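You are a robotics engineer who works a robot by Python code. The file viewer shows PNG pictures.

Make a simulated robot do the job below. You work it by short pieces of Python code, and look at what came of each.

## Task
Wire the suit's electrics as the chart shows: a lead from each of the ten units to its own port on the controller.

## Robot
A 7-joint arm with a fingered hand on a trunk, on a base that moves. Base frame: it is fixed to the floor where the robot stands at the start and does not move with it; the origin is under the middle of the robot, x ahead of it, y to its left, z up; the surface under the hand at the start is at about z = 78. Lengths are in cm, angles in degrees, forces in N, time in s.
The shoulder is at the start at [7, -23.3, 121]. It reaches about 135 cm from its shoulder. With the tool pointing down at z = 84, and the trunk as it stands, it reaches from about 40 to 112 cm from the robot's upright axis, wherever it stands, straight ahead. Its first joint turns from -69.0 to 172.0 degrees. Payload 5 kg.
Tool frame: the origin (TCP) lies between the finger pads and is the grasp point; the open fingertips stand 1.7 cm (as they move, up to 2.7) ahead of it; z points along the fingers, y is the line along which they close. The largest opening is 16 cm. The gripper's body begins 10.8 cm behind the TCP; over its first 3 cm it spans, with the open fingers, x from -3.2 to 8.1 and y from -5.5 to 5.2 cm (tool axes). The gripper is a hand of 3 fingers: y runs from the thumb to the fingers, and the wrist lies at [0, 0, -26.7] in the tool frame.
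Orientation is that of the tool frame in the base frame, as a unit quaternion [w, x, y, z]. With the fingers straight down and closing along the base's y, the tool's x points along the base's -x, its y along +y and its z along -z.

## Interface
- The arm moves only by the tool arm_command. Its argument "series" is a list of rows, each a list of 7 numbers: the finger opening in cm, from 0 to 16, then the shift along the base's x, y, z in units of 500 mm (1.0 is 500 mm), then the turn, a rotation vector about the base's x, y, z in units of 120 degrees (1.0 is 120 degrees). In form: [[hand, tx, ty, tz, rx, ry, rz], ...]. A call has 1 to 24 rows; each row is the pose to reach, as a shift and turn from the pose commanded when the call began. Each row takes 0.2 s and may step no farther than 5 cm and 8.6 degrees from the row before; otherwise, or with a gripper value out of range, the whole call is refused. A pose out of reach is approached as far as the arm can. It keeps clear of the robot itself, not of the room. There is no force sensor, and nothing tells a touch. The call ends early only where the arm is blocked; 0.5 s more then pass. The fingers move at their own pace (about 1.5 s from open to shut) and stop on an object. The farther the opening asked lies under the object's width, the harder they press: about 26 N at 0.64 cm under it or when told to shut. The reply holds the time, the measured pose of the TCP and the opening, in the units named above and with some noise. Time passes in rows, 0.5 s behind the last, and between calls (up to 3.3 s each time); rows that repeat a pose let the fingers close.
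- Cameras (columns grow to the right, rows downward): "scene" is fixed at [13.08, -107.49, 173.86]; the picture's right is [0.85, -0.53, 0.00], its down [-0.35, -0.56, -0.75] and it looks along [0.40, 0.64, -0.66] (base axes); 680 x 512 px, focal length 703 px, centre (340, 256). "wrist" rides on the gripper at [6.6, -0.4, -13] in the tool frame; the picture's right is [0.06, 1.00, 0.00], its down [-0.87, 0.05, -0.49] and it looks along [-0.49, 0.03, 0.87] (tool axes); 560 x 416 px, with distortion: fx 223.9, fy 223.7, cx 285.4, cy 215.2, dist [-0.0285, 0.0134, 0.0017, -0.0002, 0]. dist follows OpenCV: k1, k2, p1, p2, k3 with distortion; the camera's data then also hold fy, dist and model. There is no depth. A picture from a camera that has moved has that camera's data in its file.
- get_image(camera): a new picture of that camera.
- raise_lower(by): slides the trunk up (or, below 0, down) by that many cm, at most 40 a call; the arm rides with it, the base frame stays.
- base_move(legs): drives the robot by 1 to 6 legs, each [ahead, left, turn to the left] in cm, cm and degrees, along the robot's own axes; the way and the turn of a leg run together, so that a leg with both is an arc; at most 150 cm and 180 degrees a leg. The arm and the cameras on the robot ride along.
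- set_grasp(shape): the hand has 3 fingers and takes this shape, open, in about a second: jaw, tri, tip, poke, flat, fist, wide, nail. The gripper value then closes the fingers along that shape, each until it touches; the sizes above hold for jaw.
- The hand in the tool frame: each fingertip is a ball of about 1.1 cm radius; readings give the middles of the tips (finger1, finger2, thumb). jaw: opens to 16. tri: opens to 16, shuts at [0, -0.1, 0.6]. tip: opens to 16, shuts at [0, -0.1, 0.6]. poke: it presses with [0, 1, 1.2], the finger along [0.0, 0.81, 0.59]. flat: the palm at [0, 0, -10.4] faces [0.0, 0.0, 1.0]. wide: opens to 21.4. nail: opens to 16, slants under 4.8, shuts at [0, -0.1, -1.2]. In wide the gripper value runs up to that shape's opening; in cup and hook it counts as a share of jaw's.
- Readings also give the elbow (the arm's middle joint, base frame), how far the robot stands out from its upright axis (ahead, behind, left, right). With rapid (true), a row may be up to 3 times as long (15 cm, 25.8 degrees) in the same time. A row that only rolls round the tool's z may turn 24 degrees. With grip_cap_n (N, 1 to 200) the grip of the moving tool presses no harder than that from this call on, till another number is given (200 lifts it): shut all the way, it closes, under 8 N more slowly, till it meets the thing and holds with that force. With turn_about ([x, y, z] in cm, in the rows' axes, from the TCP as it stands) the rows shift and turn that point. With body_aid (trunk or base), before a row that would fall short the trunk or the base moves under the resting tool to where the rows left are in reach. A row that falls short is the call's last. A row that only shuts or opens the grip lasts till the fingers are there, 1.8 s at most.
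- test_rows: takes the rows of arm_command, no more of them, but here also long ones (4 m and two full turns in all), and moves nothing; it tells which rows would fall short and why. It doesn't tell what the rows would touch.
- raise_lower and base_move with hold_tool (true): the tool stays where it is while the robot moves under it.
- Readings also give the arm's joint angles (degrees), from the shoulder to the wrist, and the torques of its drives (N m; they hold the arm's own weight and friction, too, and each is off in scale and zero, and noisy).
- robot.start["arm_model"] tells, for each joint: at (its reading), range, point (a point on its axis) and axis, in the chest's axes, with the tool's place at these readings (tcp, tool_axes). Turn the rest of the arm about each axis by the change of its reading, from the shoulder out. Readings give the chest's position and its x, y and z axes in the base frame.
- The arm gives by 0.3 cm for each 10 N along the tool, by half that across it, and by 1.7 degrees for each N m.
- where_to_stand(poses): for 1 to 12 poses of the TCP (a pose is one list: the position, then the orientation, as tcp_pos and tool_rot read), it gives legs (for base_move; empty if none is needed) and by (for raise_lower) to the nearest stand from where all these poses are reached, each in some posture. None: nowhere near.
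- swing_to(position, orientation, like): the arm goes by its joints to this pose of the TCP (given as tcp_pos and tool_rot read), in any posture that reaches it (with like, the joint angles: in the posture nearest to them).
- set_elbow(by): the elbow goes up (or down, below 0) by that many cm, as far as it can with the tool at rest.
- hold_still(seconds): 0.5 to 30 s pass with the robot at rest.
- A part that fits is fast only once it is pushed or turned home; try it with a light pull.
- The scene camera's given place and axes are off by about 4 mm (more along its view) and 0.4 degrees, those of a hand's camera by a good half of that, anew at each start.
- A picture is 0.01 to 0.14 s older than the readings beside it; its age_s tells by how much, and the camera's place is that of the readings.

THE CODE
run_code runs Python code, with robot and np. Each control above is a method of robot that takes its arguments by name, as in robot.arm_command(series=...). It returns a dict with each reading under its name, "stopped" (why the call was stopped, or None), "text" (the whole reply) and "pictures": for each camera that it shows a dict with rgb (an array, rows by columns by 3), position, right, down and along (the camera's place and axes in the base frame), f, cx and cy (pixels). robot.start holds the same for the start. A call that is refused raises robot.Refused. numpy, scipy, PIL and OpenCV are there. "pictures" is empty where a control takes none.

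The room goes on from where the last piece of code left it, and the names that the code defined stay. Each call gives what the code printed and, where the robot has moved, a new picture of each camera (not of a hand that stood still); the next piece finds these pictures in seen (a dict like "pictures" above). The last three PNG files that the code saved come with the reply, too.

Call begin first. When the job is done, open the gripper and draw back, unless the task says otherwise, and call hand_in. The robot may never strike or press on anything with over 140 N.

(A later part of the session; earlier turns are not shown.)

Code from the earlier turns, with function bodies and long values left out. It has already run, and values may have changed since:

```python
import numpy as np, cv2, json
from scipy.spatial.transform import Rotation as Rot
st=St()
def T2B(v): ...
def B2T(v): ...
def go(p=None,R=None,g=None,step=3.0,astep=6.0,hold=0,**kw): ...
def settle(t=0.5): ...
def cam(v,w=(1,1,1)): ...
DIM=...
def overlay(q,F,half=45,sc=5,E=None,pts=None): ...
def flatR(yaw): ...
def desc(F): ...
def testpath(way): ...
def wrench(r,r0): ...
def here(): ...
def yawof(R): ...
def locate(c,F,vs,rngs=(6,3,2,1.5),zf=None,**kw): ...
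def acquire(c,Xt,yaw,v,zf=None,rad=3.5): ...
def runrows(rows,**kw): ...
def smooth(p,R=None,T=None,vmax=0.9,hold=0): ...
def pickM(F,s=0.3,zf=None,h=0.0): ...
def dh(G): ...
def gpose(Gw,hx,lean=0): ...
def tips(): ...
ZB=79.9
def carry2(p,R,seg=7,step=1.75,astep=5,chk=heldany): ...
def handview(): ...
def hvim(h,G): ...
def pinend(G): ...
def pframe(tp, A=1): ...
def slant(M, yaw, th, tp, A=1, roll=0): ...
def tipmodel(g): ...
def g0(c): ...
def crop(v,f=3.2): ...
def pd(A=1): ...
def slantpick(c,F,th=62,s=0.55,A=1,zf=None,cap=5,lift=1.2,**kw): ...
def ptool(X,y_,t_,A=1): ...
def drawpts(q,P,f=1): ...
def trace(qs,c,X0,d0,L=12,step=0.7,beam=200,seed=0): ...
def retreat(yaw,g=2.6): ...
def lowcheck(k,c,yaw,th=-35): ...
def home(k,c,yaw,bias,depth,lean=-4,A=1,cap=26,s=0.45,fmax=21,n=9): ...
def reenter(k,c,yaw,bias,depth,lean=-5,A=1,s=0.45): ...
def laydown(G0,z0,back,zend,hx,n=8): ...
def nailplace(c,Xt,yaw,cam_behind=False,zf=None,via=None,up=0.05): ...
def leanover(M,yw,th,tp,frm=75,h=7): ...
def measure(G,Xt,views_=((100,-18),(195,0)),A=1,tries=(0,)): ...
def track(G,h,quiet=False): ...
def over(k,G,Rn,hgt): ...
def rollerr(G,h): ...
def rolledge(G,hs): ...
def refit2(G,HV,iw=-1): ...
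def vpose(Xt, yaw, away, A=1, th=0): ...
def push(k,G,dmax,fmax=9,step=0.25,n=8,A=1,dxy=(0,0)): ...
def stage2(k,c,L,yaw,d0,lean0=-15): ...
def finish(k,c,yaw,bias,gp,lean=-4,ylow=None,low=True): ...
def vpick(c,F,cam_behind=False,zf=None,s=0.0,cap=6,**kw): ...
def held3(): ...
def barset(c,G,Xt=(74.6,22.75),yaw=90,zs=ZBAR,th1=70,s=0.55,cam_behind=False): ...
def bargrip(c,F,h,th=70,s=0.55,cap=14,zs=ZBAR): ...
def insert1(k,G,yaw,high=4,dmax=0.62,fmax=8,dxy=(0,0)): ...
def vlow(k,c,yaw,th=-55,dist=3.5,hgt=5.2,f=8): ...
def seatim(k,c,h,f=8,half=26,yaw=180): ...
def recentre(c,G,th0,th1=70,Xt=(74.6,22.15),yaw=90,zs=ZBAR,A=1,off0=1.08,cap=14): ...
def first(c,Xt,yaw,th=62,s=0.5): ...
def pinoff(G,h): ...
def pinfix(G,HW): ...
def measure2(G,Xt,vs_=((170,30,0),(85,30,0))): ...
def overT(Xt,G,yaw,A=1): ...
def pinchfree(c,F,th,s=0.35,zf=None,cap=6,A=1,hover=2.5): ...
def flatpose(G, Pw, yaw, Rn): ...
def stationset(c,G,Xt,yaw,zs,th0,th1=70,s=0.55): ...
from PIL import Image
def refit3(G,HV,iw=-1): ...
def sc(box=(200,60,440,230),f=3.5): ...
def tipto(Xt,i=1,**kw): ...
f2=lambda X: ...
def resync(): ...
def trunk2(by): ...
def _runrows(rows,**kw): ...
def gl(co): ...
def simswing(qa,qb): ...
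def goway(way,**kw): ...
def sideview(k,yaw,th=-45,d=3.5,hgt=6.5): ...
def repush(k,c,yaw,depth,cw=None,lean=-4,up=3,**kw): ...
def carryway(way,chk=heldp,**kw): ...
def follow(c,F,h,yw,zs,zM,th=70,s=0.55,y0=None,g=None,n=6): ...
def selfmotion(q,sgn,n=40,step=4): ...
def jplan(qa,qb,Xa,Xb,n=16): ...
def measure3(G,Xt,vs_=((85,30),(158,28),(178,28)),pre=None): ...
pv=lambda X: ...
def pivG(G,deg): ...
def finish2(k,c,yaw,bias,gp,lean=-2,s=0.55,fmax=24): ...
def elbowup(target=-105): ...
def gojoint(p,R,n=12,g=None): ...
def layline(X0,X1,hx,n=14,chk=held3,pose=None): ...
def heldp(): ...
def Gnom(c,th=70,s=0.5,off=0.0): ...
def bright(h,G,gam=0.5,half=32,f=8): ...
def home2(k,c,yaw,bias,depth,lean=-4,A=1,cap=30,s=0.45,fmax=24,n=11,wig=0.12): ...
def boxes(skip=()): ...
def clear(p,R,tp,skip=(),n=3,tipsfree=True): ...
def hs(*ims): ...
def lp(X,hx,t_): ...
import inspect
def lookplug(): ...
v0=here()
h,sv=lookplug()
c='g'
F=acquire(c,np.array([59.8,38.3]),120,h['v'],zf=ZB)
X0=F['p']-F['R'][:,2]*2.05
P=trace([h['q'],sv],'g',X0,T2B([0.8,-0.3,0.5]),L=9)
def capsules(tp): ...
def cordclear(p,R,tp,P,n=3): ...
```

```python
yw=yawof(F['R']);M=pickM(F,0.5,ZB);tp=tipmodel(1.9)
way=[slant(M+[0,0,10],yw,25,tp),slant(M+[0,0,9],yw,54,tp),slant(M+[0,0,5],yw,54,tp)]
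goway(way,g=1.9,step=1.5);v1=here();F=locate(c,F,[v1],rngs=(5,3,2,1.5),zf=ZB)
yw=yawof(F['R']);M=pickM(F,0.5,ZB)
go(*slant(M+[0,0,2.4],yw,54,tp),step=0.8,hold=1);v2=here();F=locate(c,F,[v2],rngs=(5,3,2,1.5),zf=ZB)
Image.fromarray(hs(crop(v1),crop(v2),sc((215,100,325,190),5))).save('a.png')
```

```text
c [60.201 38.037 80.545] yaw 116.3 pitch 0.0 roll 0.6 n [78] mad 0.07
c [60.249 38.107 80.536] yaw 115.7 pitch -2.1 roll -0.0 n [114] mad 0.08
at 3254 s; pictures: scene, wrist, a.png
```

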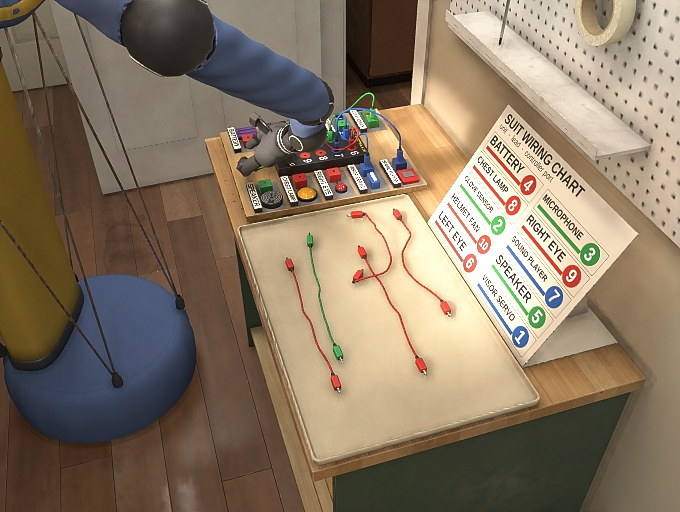

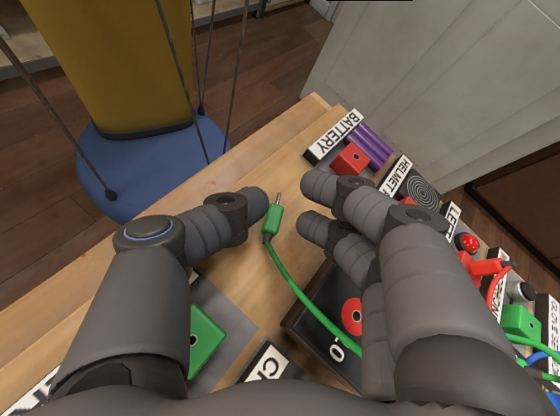

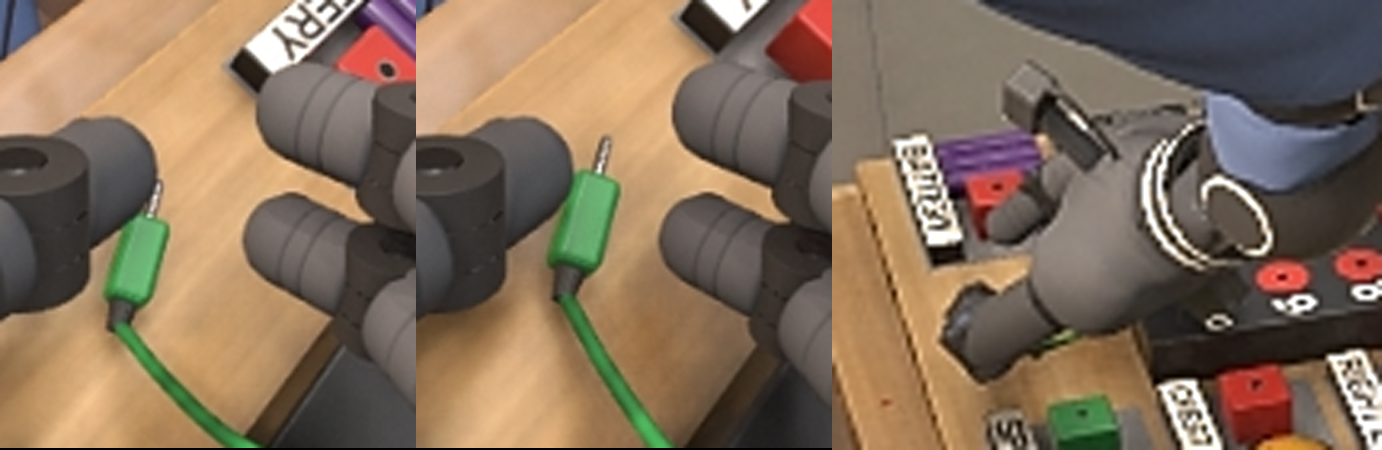

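```python
G,L=slantpick(c,F,th=47,s=0.5,zf=ZB,cap=6,lift=0.6)
Image.fromarray(np.hstack([crop(v) for v in L])).save('a.png');print(dh(G))
```

```text
c [60.279 38.074 80.532] yaw 116.2 pitch 0.1 roll -0.6 n [97] mad 0.05
F [-2.3 -2.2 12.1] h [2.72 1.05 1.17] [[1.49, 1.08, 0.5], [-1.5, 1.66, 0.63], [0.0, -1.08, 0.12]] 3.17
[[1.44, 1.22, 0.5], [-1.48, 1.55, 0.63], [-0.02, -1.58, 0.43]] 3.46
Traceback (most recent call last):
  File "code397", line 2, in <module>
    Image.fromarray(np.hstack([crop(v) for v in L])).save('a.png');print(dh(G))
                                                                         ~~^^^
  File "code96", line 7, in dh
    a=G['R'][:,2];return 'c %s ax %s phi %.0f x %s tip %s n %s mad %.2f'%(G['p'].round(2),a.round(2),np.degrees(np.arctan2(a[0],a[2])),G['R'][:,0].round(2),tipc(G).round(2),G['n'],G['mad'])
                                                                                                                                                                             ~^^^^^
KeyError: 'n'
at 3262 s; pictures: scene, wrist, a.png
```

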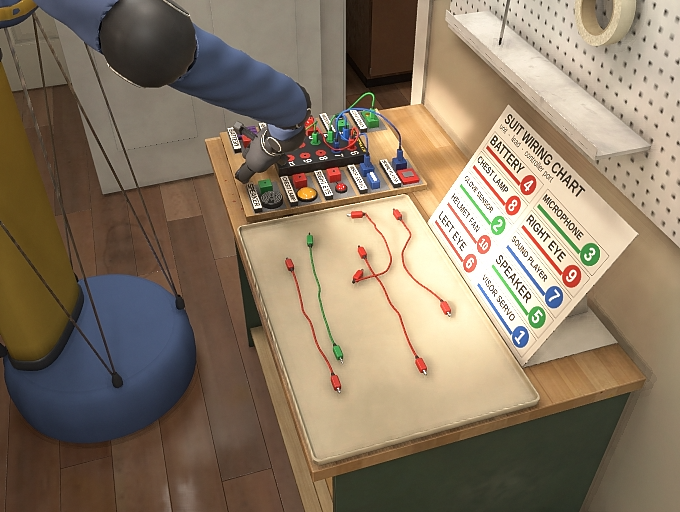

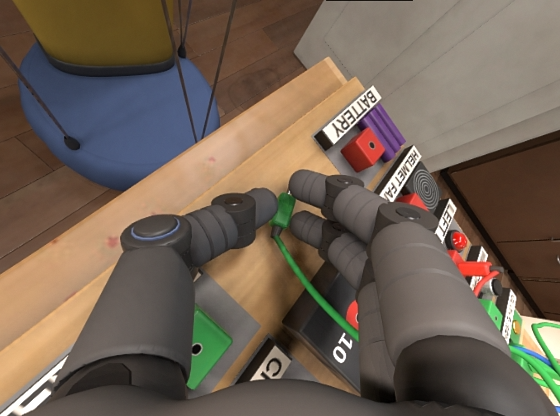

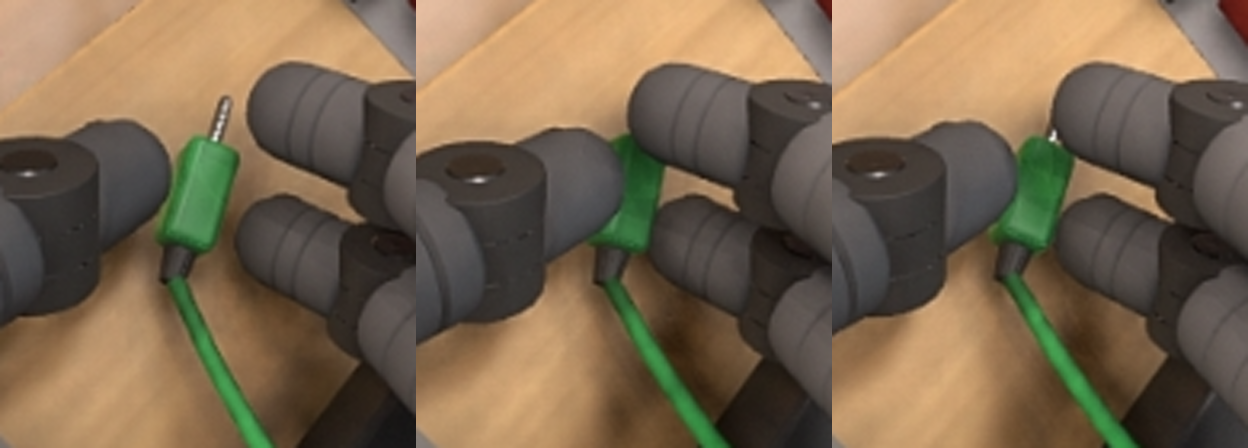

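```python
go(st.p+[0,0,2.5],step=0.6,hold=1);h=handview();print(tips(),pd())
G['n']=[0];G['mad']=0
Image.fromarray(hs(overlay(h['w'],G,32,8),crop(h['v']))).save('a.png')
```

```text
[[1.5, 1.32, 0.47], [-1.48, 1.55, 0.63], [-0.06, -1.61, 0.41]] 3.471368606184022
at 3264 s; pictures: scene, wrist, a.png
```

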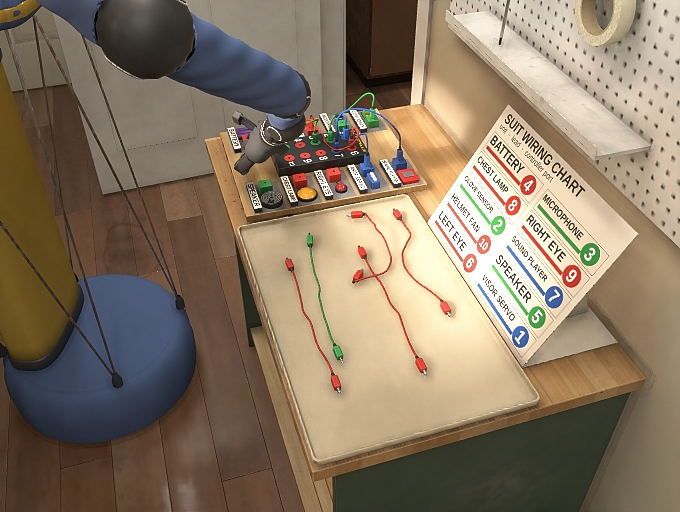

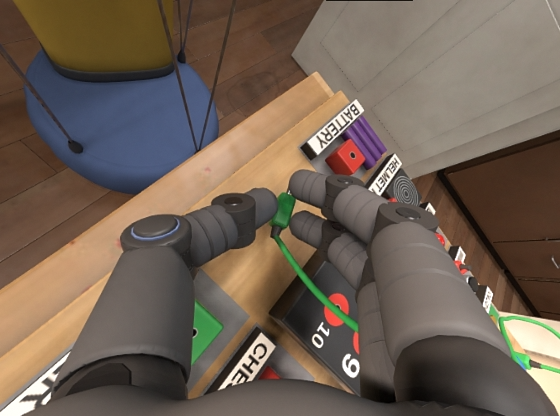

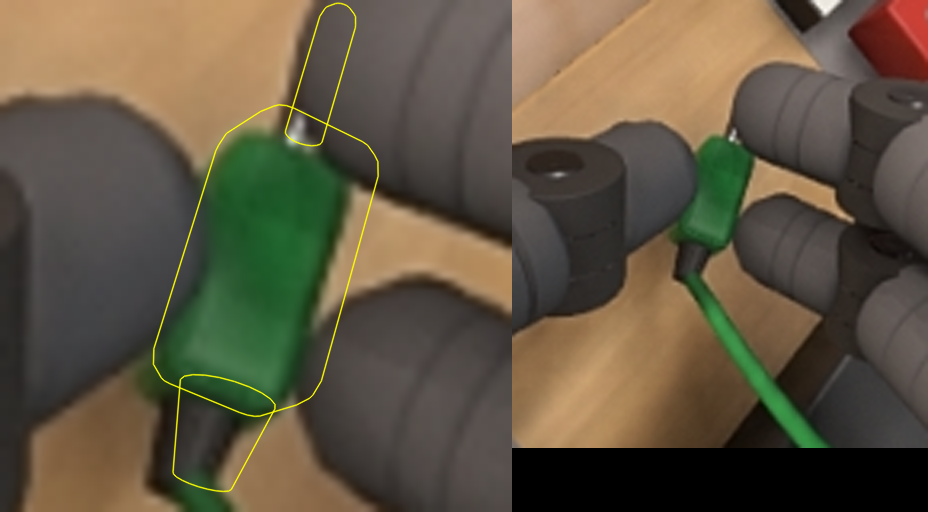

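```python
tpn=np.array(tips())
for the in (47,55,62,70):
    Gt=Gnom(c,the)
    for yw in (110,140,170,200):
        p,R=over('mic',Gt,ptool([0,0,0],yw,0)[1],-0.8);print(the,yw,clear(p,R,tpn,skip=('mic',),n=2))
for th in (47,55,62,68):
    p,R=slant(T2B([62.8,47.6,82.1+0.58]),135,th,tpn);print(th,clear(p,R,tpn,n=3),testpath([(p+[0,0,3],R)]))
```

```text
47 110 [(-0.13, 'f1tip', 'blk_mic'), (1.25, 'f1tip', 'farbar82')]
47 140 [(-0.39, 'f1tip', 'blk_mic'), (0.73, 'f1tip', 'farbar82')]
47 170 [(-0.13, 'f1tip', 'blk_mic'), (0.57, 'f1tip', 'farbar82')]
47 200 [(-1.13, 'f1prox', 'rel_leye'), (-0.88, 'f1mid', 'rel_leye')]
55 110 [(0.22, 'f1tip', 'blk_mic'), (1.32, 'f2tip', 'blk_mic')]
55 140 [(-0.03, 'f1tip', 'blk_mic'), (0.93, 'f1tip', 'farbar82')]
55 170 [(0.23, 'f1tip', 'blk_mic'), (0.84, 'f1tip', 'farbar82')]
55 200 [(-0.15, 'f1mid', 'rel_leye'), (-0.14, 'f1prox', 'rel_leye')]
62 110 [(0.52, 'f1tip', 'blk_mic'), (1.32, 'f2tip', 'blk_mic')]
62 140 [(0.29, 'f1tip', 'blk_mic'), (1.17, 'f1tip', 'farbar82')]
62 170 [(0.54, 'f1tip', 'blk_mic'), (1.12, 'f1tip', 'farbar82')]
62 200 [(0.52, 'f1tip', 'blk_mic'), (0.55, 'f1mid', 'rel_leye')]
70 110 [(0.87, 'f1tip', 'blk_mic'), (1.32, 'f2tip', 'blk_mic')]
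70 140 [(0.66, 'f1tip', 'blk_mic'), (1.3, 'f2tip', 'blk_mic')]
70 170 [(0.89, 'f1tip', 'blk_mic'), (1.35, 'f2tip', 'blk_mic')]
70 200 [(0.87, 'f1tip', 'blk_mic'), (1.31, 'f1mid', 'rel_leye')]
47 [(0.15, 'f2tip', 'blk_battery'), (0.16, 'thtip', 'blk_battery'), (0.79, 'f2tip', 'batt')] True
55 [(0.15, 'f2tip', 'blk_battery'), (0.16, 'thtip', 'blk_battery'), (0.79, 'f2tip', 'batt')] True
62 [(0.15, 'f2tip', 'blk_battery'), (0.16, 'thtip', 'blk_battery'), (0.79, 'f2tip', 'batt')] True
68 [(0.15, 'f2tip', 'blk_battery'), (0.16, 'thtip', 'blk_battery'), (0.69, 'thprox', 'ctrl')] True
at 3264 s; pictures: scene, wrist
```

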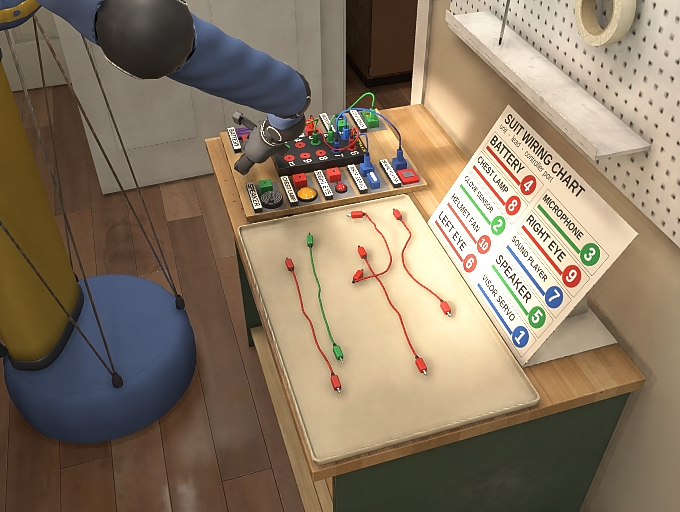

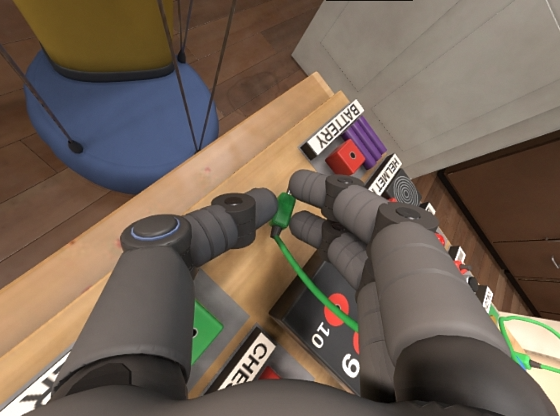

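```python
def flatpivot(Xt,yaw,th0,th1,zs,off=1.06,cap=3,n=7,cap1=6):
    tpn=np.array(tips());P=lambda z,t: slant(T2B([Xt[0],Xt[1],zs+z]),yaw,t,tpn)
    carry2(*P(off+0.8,th0),chk=heldp,step=1);h=handview();b=h['pt']-st.p;r0=st.last;L=[h['v']]
    p,R=P(off,th0);go(p-b,R,step=0.3,grip_cap_n=cap,hold=1);print(wrench(settle(),r0).round(1))
    rows=[(P(off,t)[0]-b,P(off,t)[1],0) for t in np.linspace(th0,th1,n)[1:]];runrows(rows+[rows[-1]]*2);L.append(here());print(wrench(st.last,r0).round(1),tips(),'%.2f'%pd())
    go(st.p+[0,0,0.02],hold=3,grip_cap_n=cap1);go(st.p+[0,0,1.5],step=0.5);L.append(here());print(tips(),'%.2f'%pd())
    return np.hstack([crop(v) for v in L])
for th in (47,62):
    p,R=slant(T2B([58.7,39.3,ZB+1.06]),122,th,tpn);print(clear(p,R,tpn,n=3))
im=flatpivot([58.7,39.3],122,47,63,ZB)
Image.fromarray(im).save('a.png')
```

```text
[(0.43, 'thj', 'board'), (0.58, 'thmid', 'board'), (1.48, 'thprox', 'bar58')]
[(-0.06, 'thj', 'board'), (0.09, 'thmid', 'board'), (0.09, 'thprox', 'bar58')]
[-1.5  1.9  6.6]
[ 0.3  2.5 -0.1] [[1.5, 1.32, 0.47], [-1.48, 1.55, 0.63], [-0.06, -1.45, 0.36]] 3.33
[[1.46, 1.09, 0.52], [-1.48, 1.55, 0.63], [-0.04, -1.31, 0.43]] 3.21
at 3272 s; pictures: scene, wrist, a.png
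```

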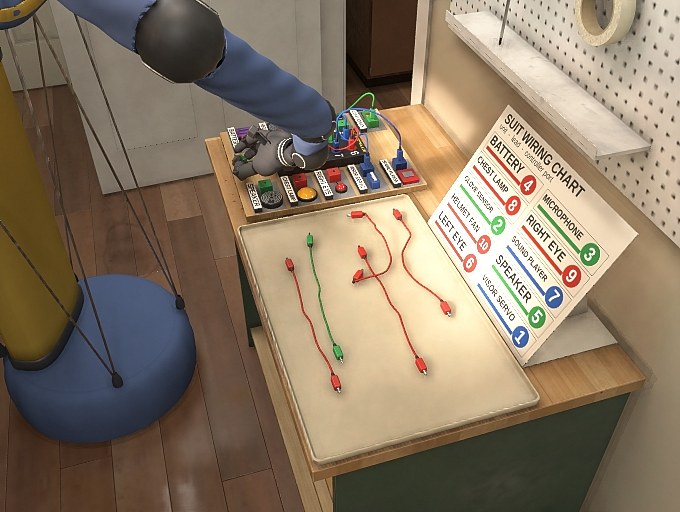

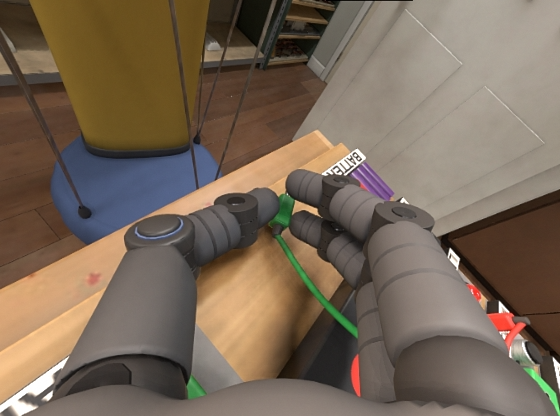

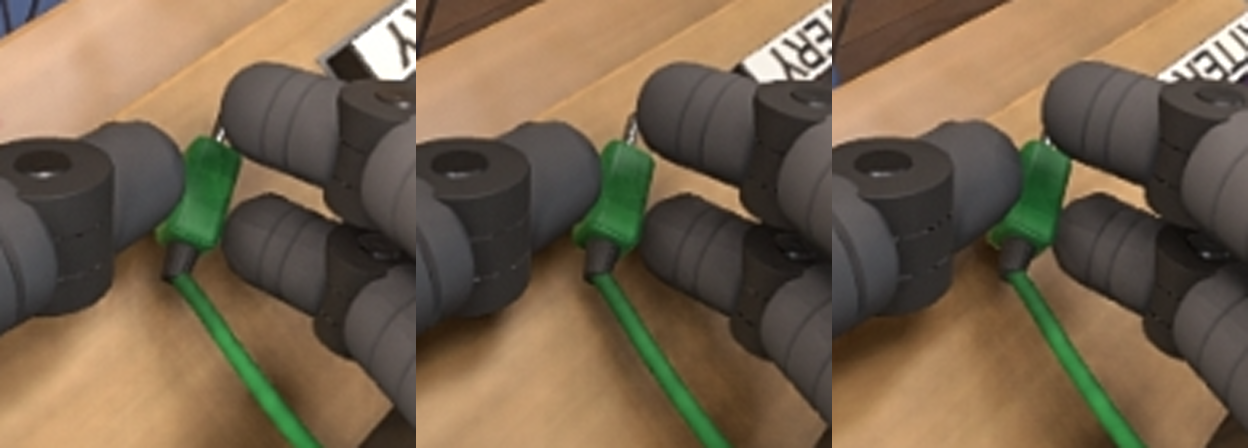

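```python
go(st.p-[0,0,1.35],step=0.4,hold=1);go(g=g0(c)+0.65,hold=3);go(st.p+[0,0,2.2],step=0.7,hold=1);v=here()
F=locate(c,{'p':T2B([58.45,39.7,ZB+0.64]),'R':flatR(122)},[v],rngs=(6,4,3,2,1.5),zf=ZB)
Image.fromarray(hs(overlay(cam(v),F,32,8),crop(v))).save('a.png')
```

```text
c [58.45  39.7   80.538] yaw 122.0 pitch 0.0 roll 0.0 n [7] mad 0.00
at 3276 s; pictures: scene, wrist, a.png
```

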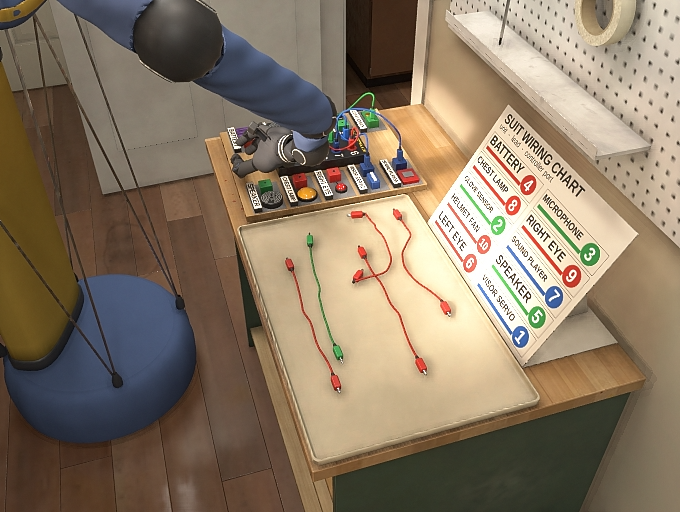

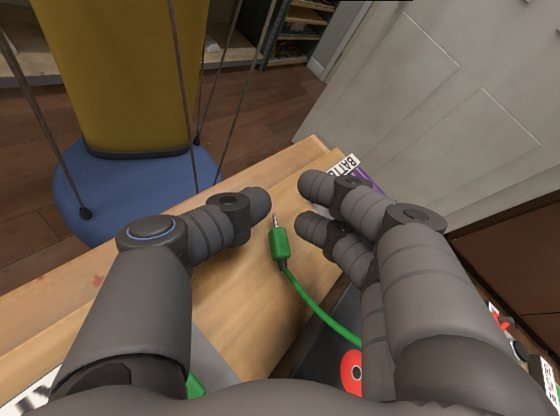

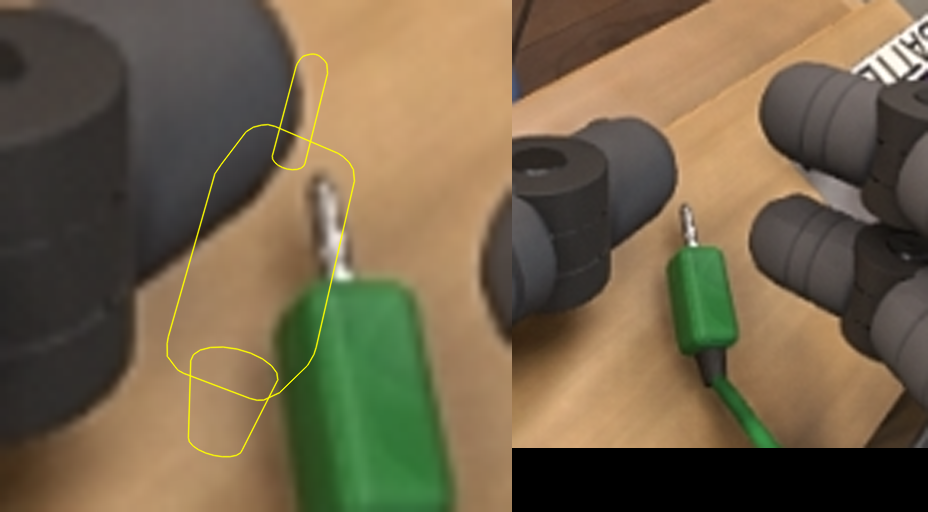

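```python
F=acquire(c,np.array([59.8,38.6]),140,v,zf=ZB)
for th in (48,54,58,62):
    p,R=slant(pickM(F,0.5,ZB),yawof(F['R']),th,tipmodel(1.8));print(th,clear(p,R,tipmodel(1.8),n=3))
print(g0(c))
Image.fromarray(overlay(cam(v),F,32,8)).save('a.png')
```

```text
c [60.272 39.369 80.538] yaw 144.2 pitch 0.6 roll -0.2 n [129] mad 0.05
48 [(0.45, 'f2mid', 'ctrl'), (0.55, 'thj', 'board'), (0.66, 'thprox', 'blk_speaker')]
54 [(0.14, 'f2mid', 'ctrl'), (0.17, 'thprox', 'blk_speaker'), (0.36, 'thj', 'board')]
58 [(-0.12, 'thprox', 'blk_speaker'), (-0.06, 'f2mid', 'ctrl'), (0.18, 'thmid', 'blk_speaker')]
62 [(-0.34, 'thprox', 'blk_speaker'), (-0.28, 'f2mid', 'ctrl'), (-0.04, 'thmid', 'blk_speaker')]
0.9245852995252819
at 3276 s; pictures: a.png
```

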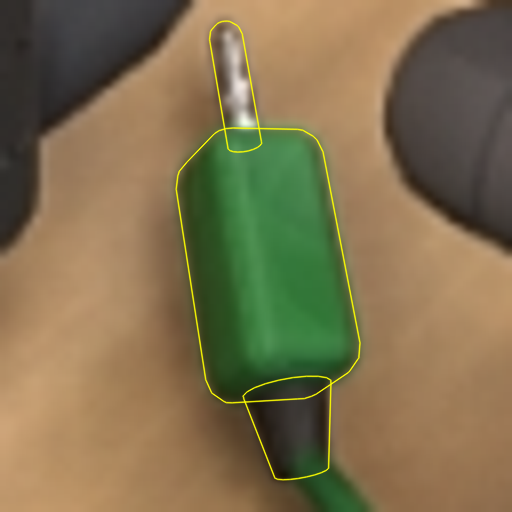

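```python
G,L=slantpick(c,F,th=52,s=0.5,zf=ZB,cap=6,lift=1.0);G['n']=0;G['mad']=0
Image.fromarray(np.hstack([crop(v) for v in L])).save('a.png');print(dh(G))
tpn=np.array(tips())
for th in (52,62,68):
    p,R=slant(T2B([65.85,44.52,82.5+0.6]),135,th,tpn);print(th,clear(p,R,tpn,n=3))
```

```text
c [60.272 39.369 80.538] yaw 144.2 pitch 0.0 roll -0.0 n [0] mad 9.00
F [-2.1 -4.8 10.9] h [2.93 1.13 1.12] [[1.58, 1.06, 0.52], [-1.48, 1.73, 0.56], [-0.01, -1.1, 0.26]] 3.20
[[1.52, 1.22, 0.54], [-1.5, 1.56, 0.53], [-0.04, -1.4, 0.42]] 3.30
c [-0.63  0.08  1.18] ax [0.59 0.2  0.78] phi 37 x [ 0.45 -0.89 -0.11] tip [0.84 0.58 3.14] n 0 mad 0.00
52 [(0.05, 'thj', 'ctrl'), (0.1, 'f2tip', 'ctrl'), (0.1, 'thtip', 'ctrl')]
62 [(-0.25, 'thj', 'ctrl'), (-0.1, 'thmid', 'ctrl'), (0.0, 'thtip', 'ctrl')]
68 [(-0.41, 'thprox', 'ctrl'), (-0.39, 'thj', 'ctrl'), (-0.37, 'thmid', 'ctrl')]
at 3285 s; pictures: scene, wrist, a.png
```

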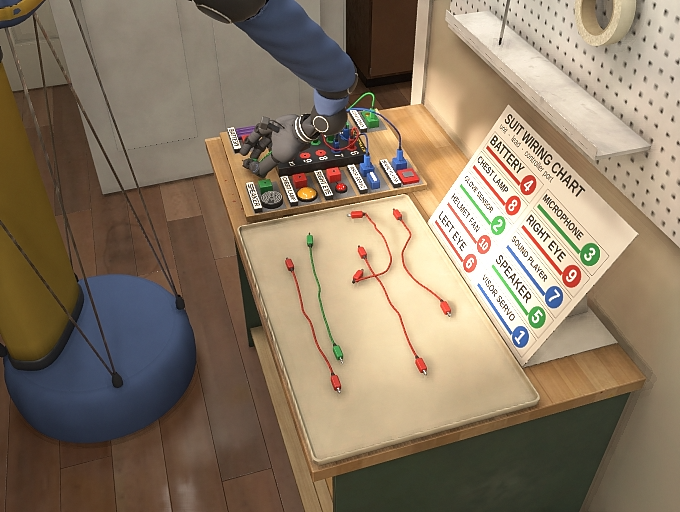

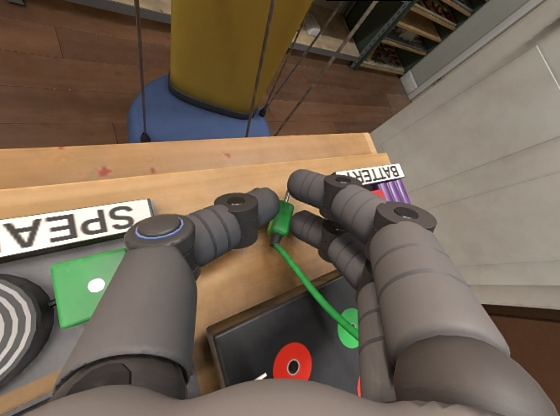

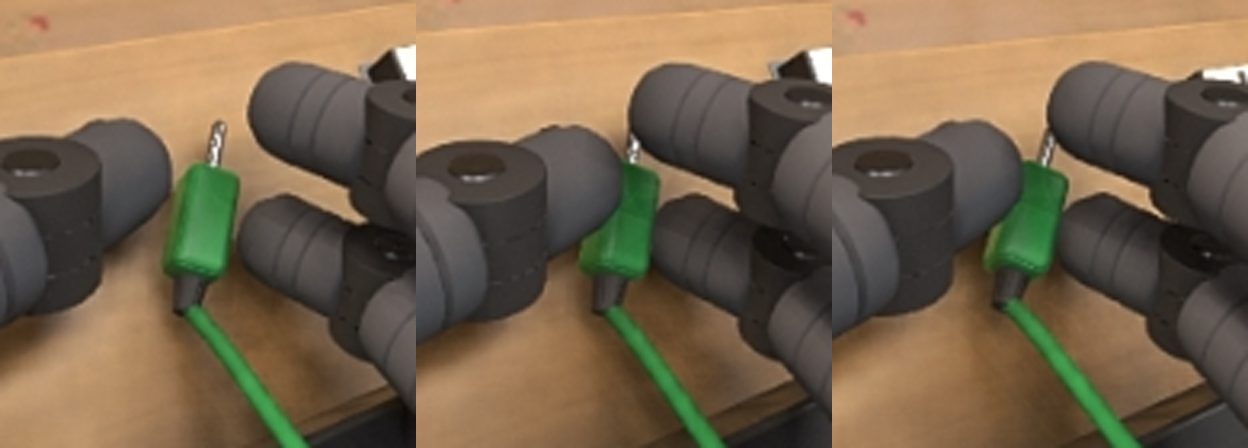

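```python
tpn=np.array(tips())
carry2(*slant(T2B([60.8,40.5,85.3]),140,52,tpn),step=0.8,chk=heldp)
carry2(*slant(T2B([62.8,47.6,84.3]),135,52,tpn),step=1.0,chk=heldp)
h=handview();print(tips(),pd(),B2T(h['pt']-st.p))
Mt,C=pframe(np.array(tips()));print(B2T(h['pt']+h['Rt']@Mt))
Image.fromarray(hs(crop(h['v']),sc((215,100,325,190),5))).save('a.png')
```

```text
[[1.52, 1.22, 0.54], [-1.53, 1.45, 0.7], [-0.04, -1.4, 0.42]] 3.2281573691503946 [ 0.039 -0.002 -0.048]
[62.78  47.601 84.169]
at 3289 s; pictures: scene, wrist, a.png
```

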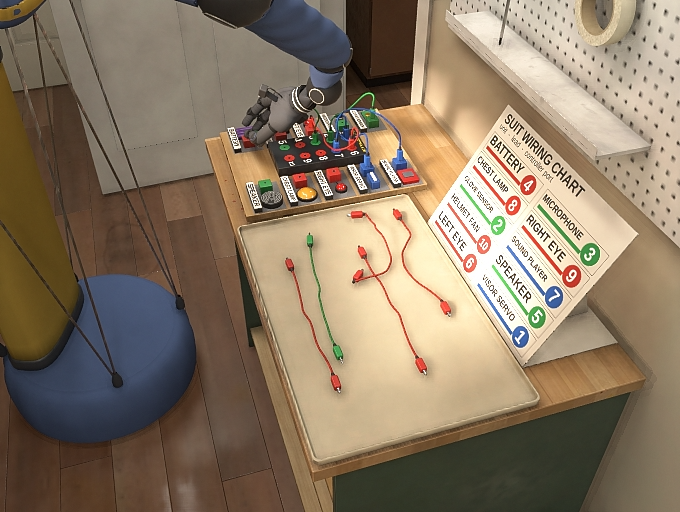

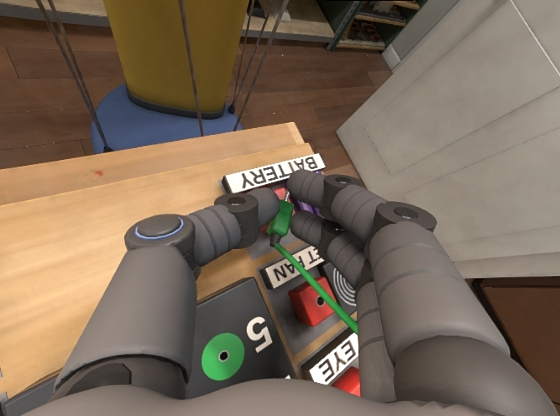

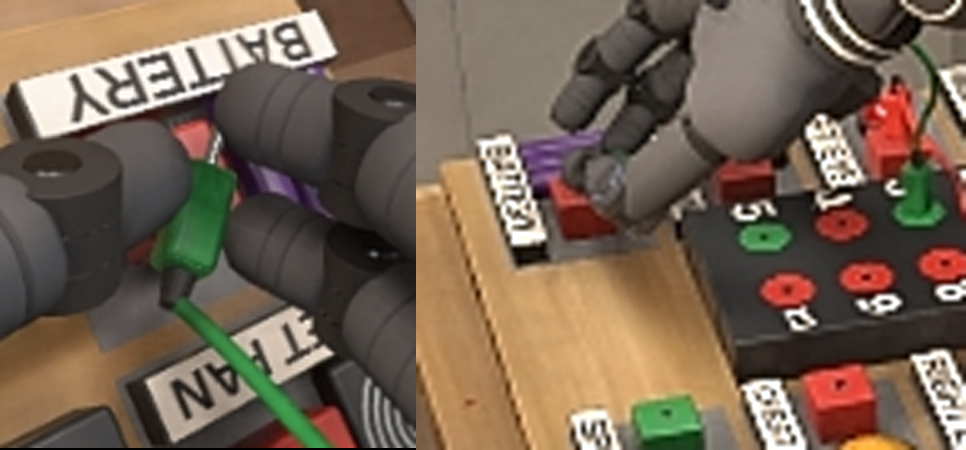

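```python
tpn=np.array(tips());b=h['pt']-st.p;r0=settle()
P=lambda z,t=52: slant(T2B([62.78,47.62,82.1+z]),135,t,tpn)
L=[]
for z,cap in ((1.25,6),(1.05,3),(0.85,3),(0.62,3)):
    p,R=P(z);go(p-b,R,step=0.2,hold=1,grip_cap_n=cap);v=here();L.append(crop(v));print(z,wrench(st.last,r0).round(1),tips(),'%.2f'%pd())
Image.fromarray(hs(*L)).save('a.png')
```

```text
1.25 [ 0.3 -0.7  0.5] [[1.52, 1.22, 0.54], [-1.53, 1.45, 0.7], [-0.04, -1.4, 0.42]] 3.23
1.05 [1.7 0.6 1.2] [[1.52, 1.22, 0.54], [-1.49, 1.63, 0.72], [-0.01, -1.34, 0.45]] 3.33
0.85 [1.1 0.4 1.7] [[1.52, 1.22, 0.54], [-1.49, 1.63, 0.72], [-0.01, -1.34, 0.45]] 3.33
0.62 [ 1.8 -1.5  3. ] [[1.52, 1.22, 0.54], [-1.49, 1.63, 0.72], [-0.01, -1.34, 0.45]] 3.33
at 3295 s; pictures: scene, wrist, a.png
```

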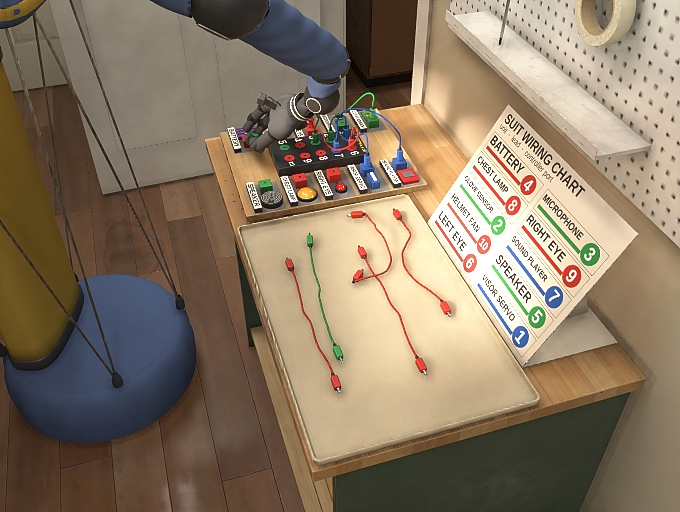

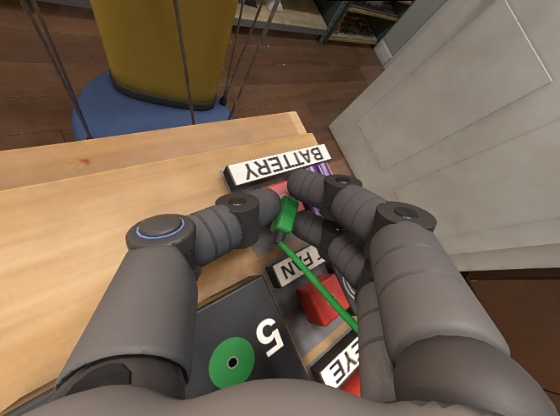

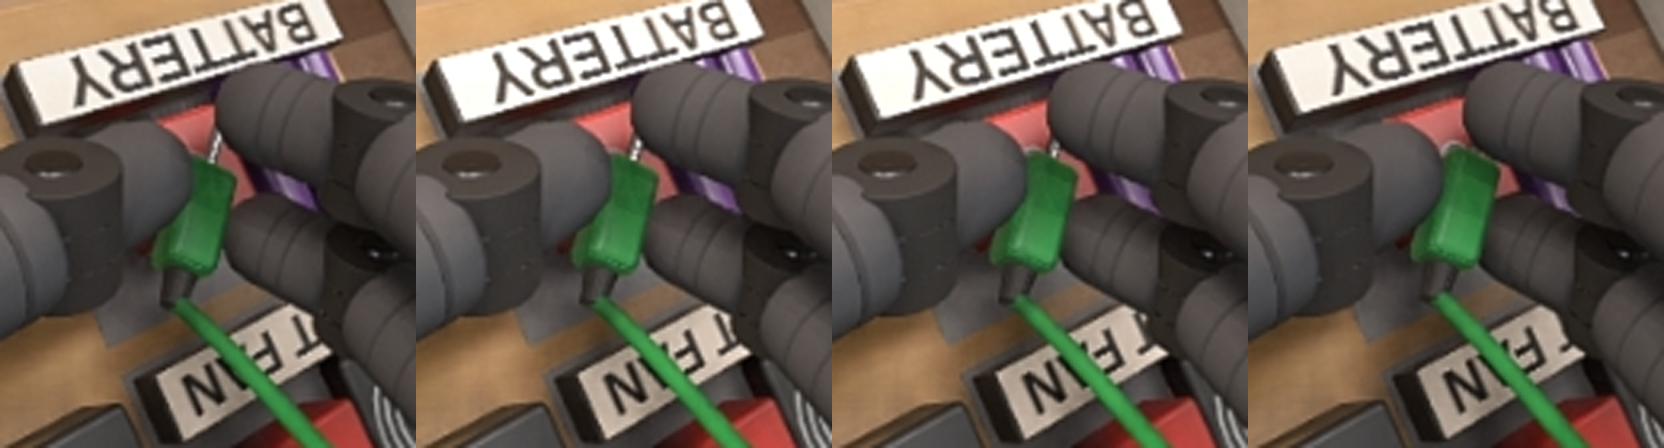

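```python
go(st.p+[0,0,0.03],hold=5,grip_cap_n=12);go(st.p+[0,0,2.5],step=0.7);print(tips(),'%.2f'%pd())
v=here();Image.fromarray(crop(v,5)).save('b.png')
tpn=np.array(tips())
carry2(*slant(T2B([62.8,38,86.5]),135,40,tpn),step=1.2,chk=heldp)
for y_,aw in ((85,30),(158,28),(178,28)):
    p,R=vpose([62.8,33.5,86.5],y_,aw);print(clear(p,R,tpn),testpath([(p,R)]))
```

```text
[[1.47, 0.81, 0.56], [-1.58, 1.52, 0.72], [0.0, -1.15, 0.46]] 3.11
[(2.93, 'f2tip', 'ctrl'), (2.99, 'f1j', 'ctrl'), (3.05, 'f1tip', 'ctrl')] True
[(2.8, 'f2tip', 'ctrl'), (3.49, 'f2j', 'ctrl'), (3.64, 'f2mid', 'ctrl')] True
[(3.18, 'f2tip', 'ctrl'), (4.22, 'f2j', 'ctrl'), (4.37, 'f2mid', 'ctrl')] True
at 3300 s; pictures: scene, wrist, b.png
```

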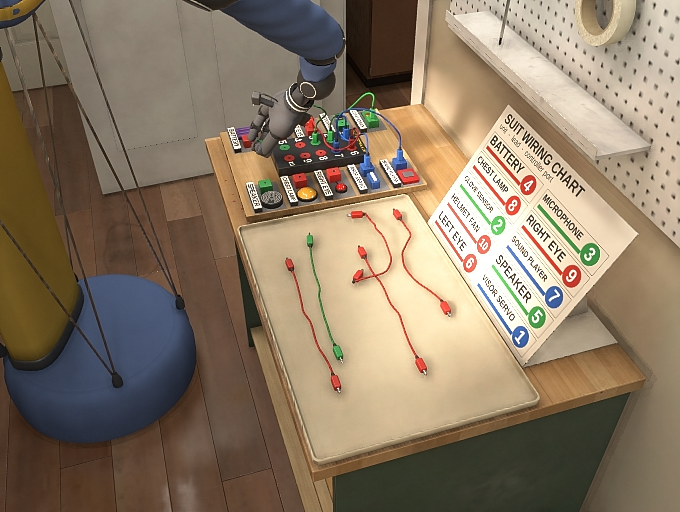

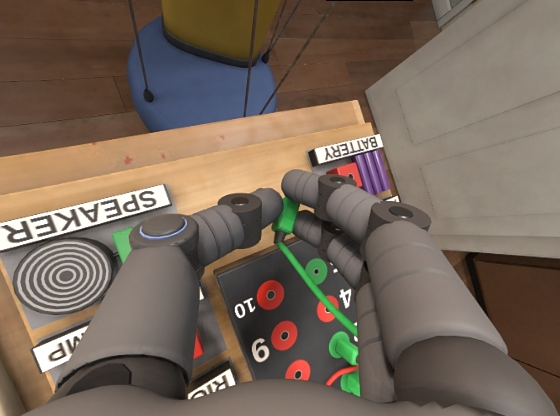

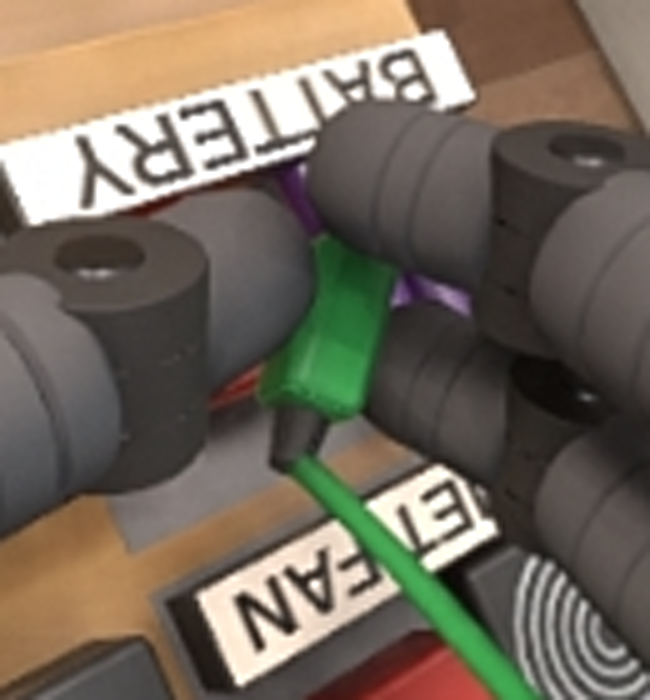

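```python
G=Gnom(c,52,0.1)
G,HW,im=measure3(G,[62.8,33.5,86.5],vs_=((100,30),(158,28),(178,28)))
def geff(G):
    Mt,C=pframe(np.array(tips()));a=C.T@G['R'][:,2];d=G['p']-Mt
    return 'th_eff %.0f yaw %.0f s %.2f off %.2f'%(np.degrees(np.arctan2(a[2],a[0])),np.degrees(np.arcsin(a[1])),d@G['R'][:,2],d@np.cross(C[:,1],G['R'][:,2]))
print(geff(G));Image.fromarray(im).save('a.png')
```

```text
[[1.51, 0.62, 0.45], [-1.58, 1.52, 0.72], [-0.02, -1.2, 0.41]]
[[1.51, 0.62, 0.45], [-1.58, 1.52, 0.72], [-0.02, -1.2, 0.41]]
[[1.51, 0.62, 0.45], [-1.58, 1.52, 0.72], [-0.02, -1.2, 0.41]]
c [-0.91  0.21  0.52] ax [0.58 0.18 0.79] phi 36 x [ 0.46 -0.87 -0.14] tip [0.55 0.66 2.5 ] n [56, 19, 16, 8] mad 0.06
c [-0.89  0.22  0.53] ax [0.6  0.2  0.78] phi 37 x [ 0.47 -0.87 -0.14] tip [0.6  0.71 2.48] n [56, 20, 15, 8] mad 0.07
pin offsets [(np.float64(0.06), 76), (np.float64(-0.07), 109), (np.float64(-0.14), 47)]
pinfix c [-0.86  0.39  0.46] ax [0.6  0.23 0.76] phi 38 x [ 0.48 -0.87 -0.12] tip [0.65 0.97 2.37] n [56, 20, 15, 8] mad 0.07
th_eff 50 yaw -1 s -0.06 off 0.13
at 3311 s; pictures: scene, wrist, a.png
```

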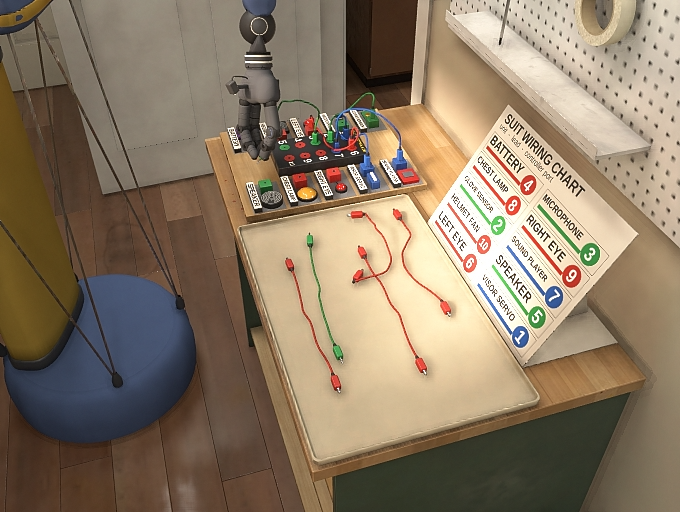

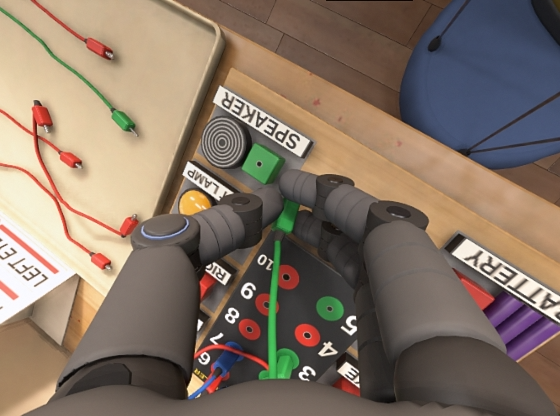

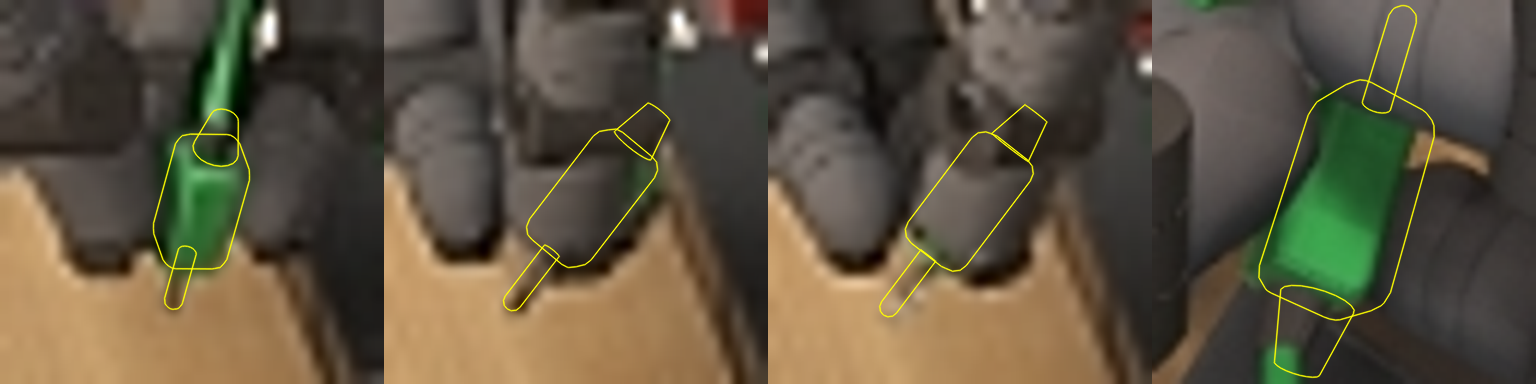

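```python
def wallpivot(G,Xw,yaw,th1=82,zc=0.45,cap=4,cap1=14,n=8):
    # Xw: point (T) on the top edge of a wall that faces the hand; hand upright with n toward yaw
    tpn=np.array(tips());Mt,C=pframe(tpn);t=C.T@(pinend(G)-Mt);ph0=np.arctan2(t[0],t[2]);r=np.hypot(t[0],t[2]);a=C.T@G['R'][:,2];dph=np.arctan2(a[0],a[2])-np.radians(90-th1)
    n_=T2B([np.cos(np.radians(yaw)),np.sin(np.radians(yaw)),0]);W=T2B(Xw)-[0,0,zc]-n_*DIM[G['c']]['rp']
    P=lambda ph,back=0: slant(W-n_*(r*np.sin(ph)+back)+[0,0,r*np.cos(ph)],yaw,0,tpn)
    p,R=P(ph0,0.6);print(clear(p,R,tpn),clear(*P(ph0-dph),tpn));carryway([(p+[0,0,2],R)]);go(p,step=0.7,hold=1);h=handview();b=h['pt']-st.p;r0=st.last;L=[h]
    go(P(ph0,0.15)[0]-b,step=0.3,grip_cap_n=cap,hold=1)
    rows=[(P(ph0-dph*k)[0]-b,R,0) for k in np.linspace(0,1,n)];runrows(rows+[rows[-1]]);L.append(handview());print(wrench(st.last,r0).round(1),tips(),'%.2f'%pd())
    go(st.p+[0,0,0.02],hold=3,grip_cap_n=cap1);go(st.p-n_*0.4+[0,0,0.3],step=0.3);go(st.p+[0,0,1.7],step=0.8);print(tips(),'%.2f'%pd())
    Rd=C@Rot.from_euler('y',-dph).as_matrix()@C.T;Gn=dict(G);Gn['R']=Rd@G['R'];Gn['p']=Mt+Rd@(G['p']-Mt)
    return Gn,np.vstack([hvim(L[0],G),hvim(L[1],Gn)])
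G2,im=wallpivot(G,[62.9,28.67,82.1],180);Image.fromarray(im).save('a.png')
```

```text
[(0.45, 'f1tip', 'blk_speaker'), (1.39, 'f2tip', 'bar66'), (1.39, 'thtip', 'bar66')] [(1.07, 'f1tip', 'blk_speaker'), (1.15, 'f2tip', 'blk_speaker'), (1.15, 'thtip', 'blk_speaker')]
[ 0.5 -0.1  0.3] [[1.49, 0.98, 0.46], [-1.45, 1.47, 0.65], [0.0, -1.21, 0.48]] 3.05
[[1.48, 0.6, 0.54], [-1.45, 1.47, 0.65], [-0.02, -1.19, 0.38]] 3.03
at 3320 s; pictures: scene, wrist, a.png
```

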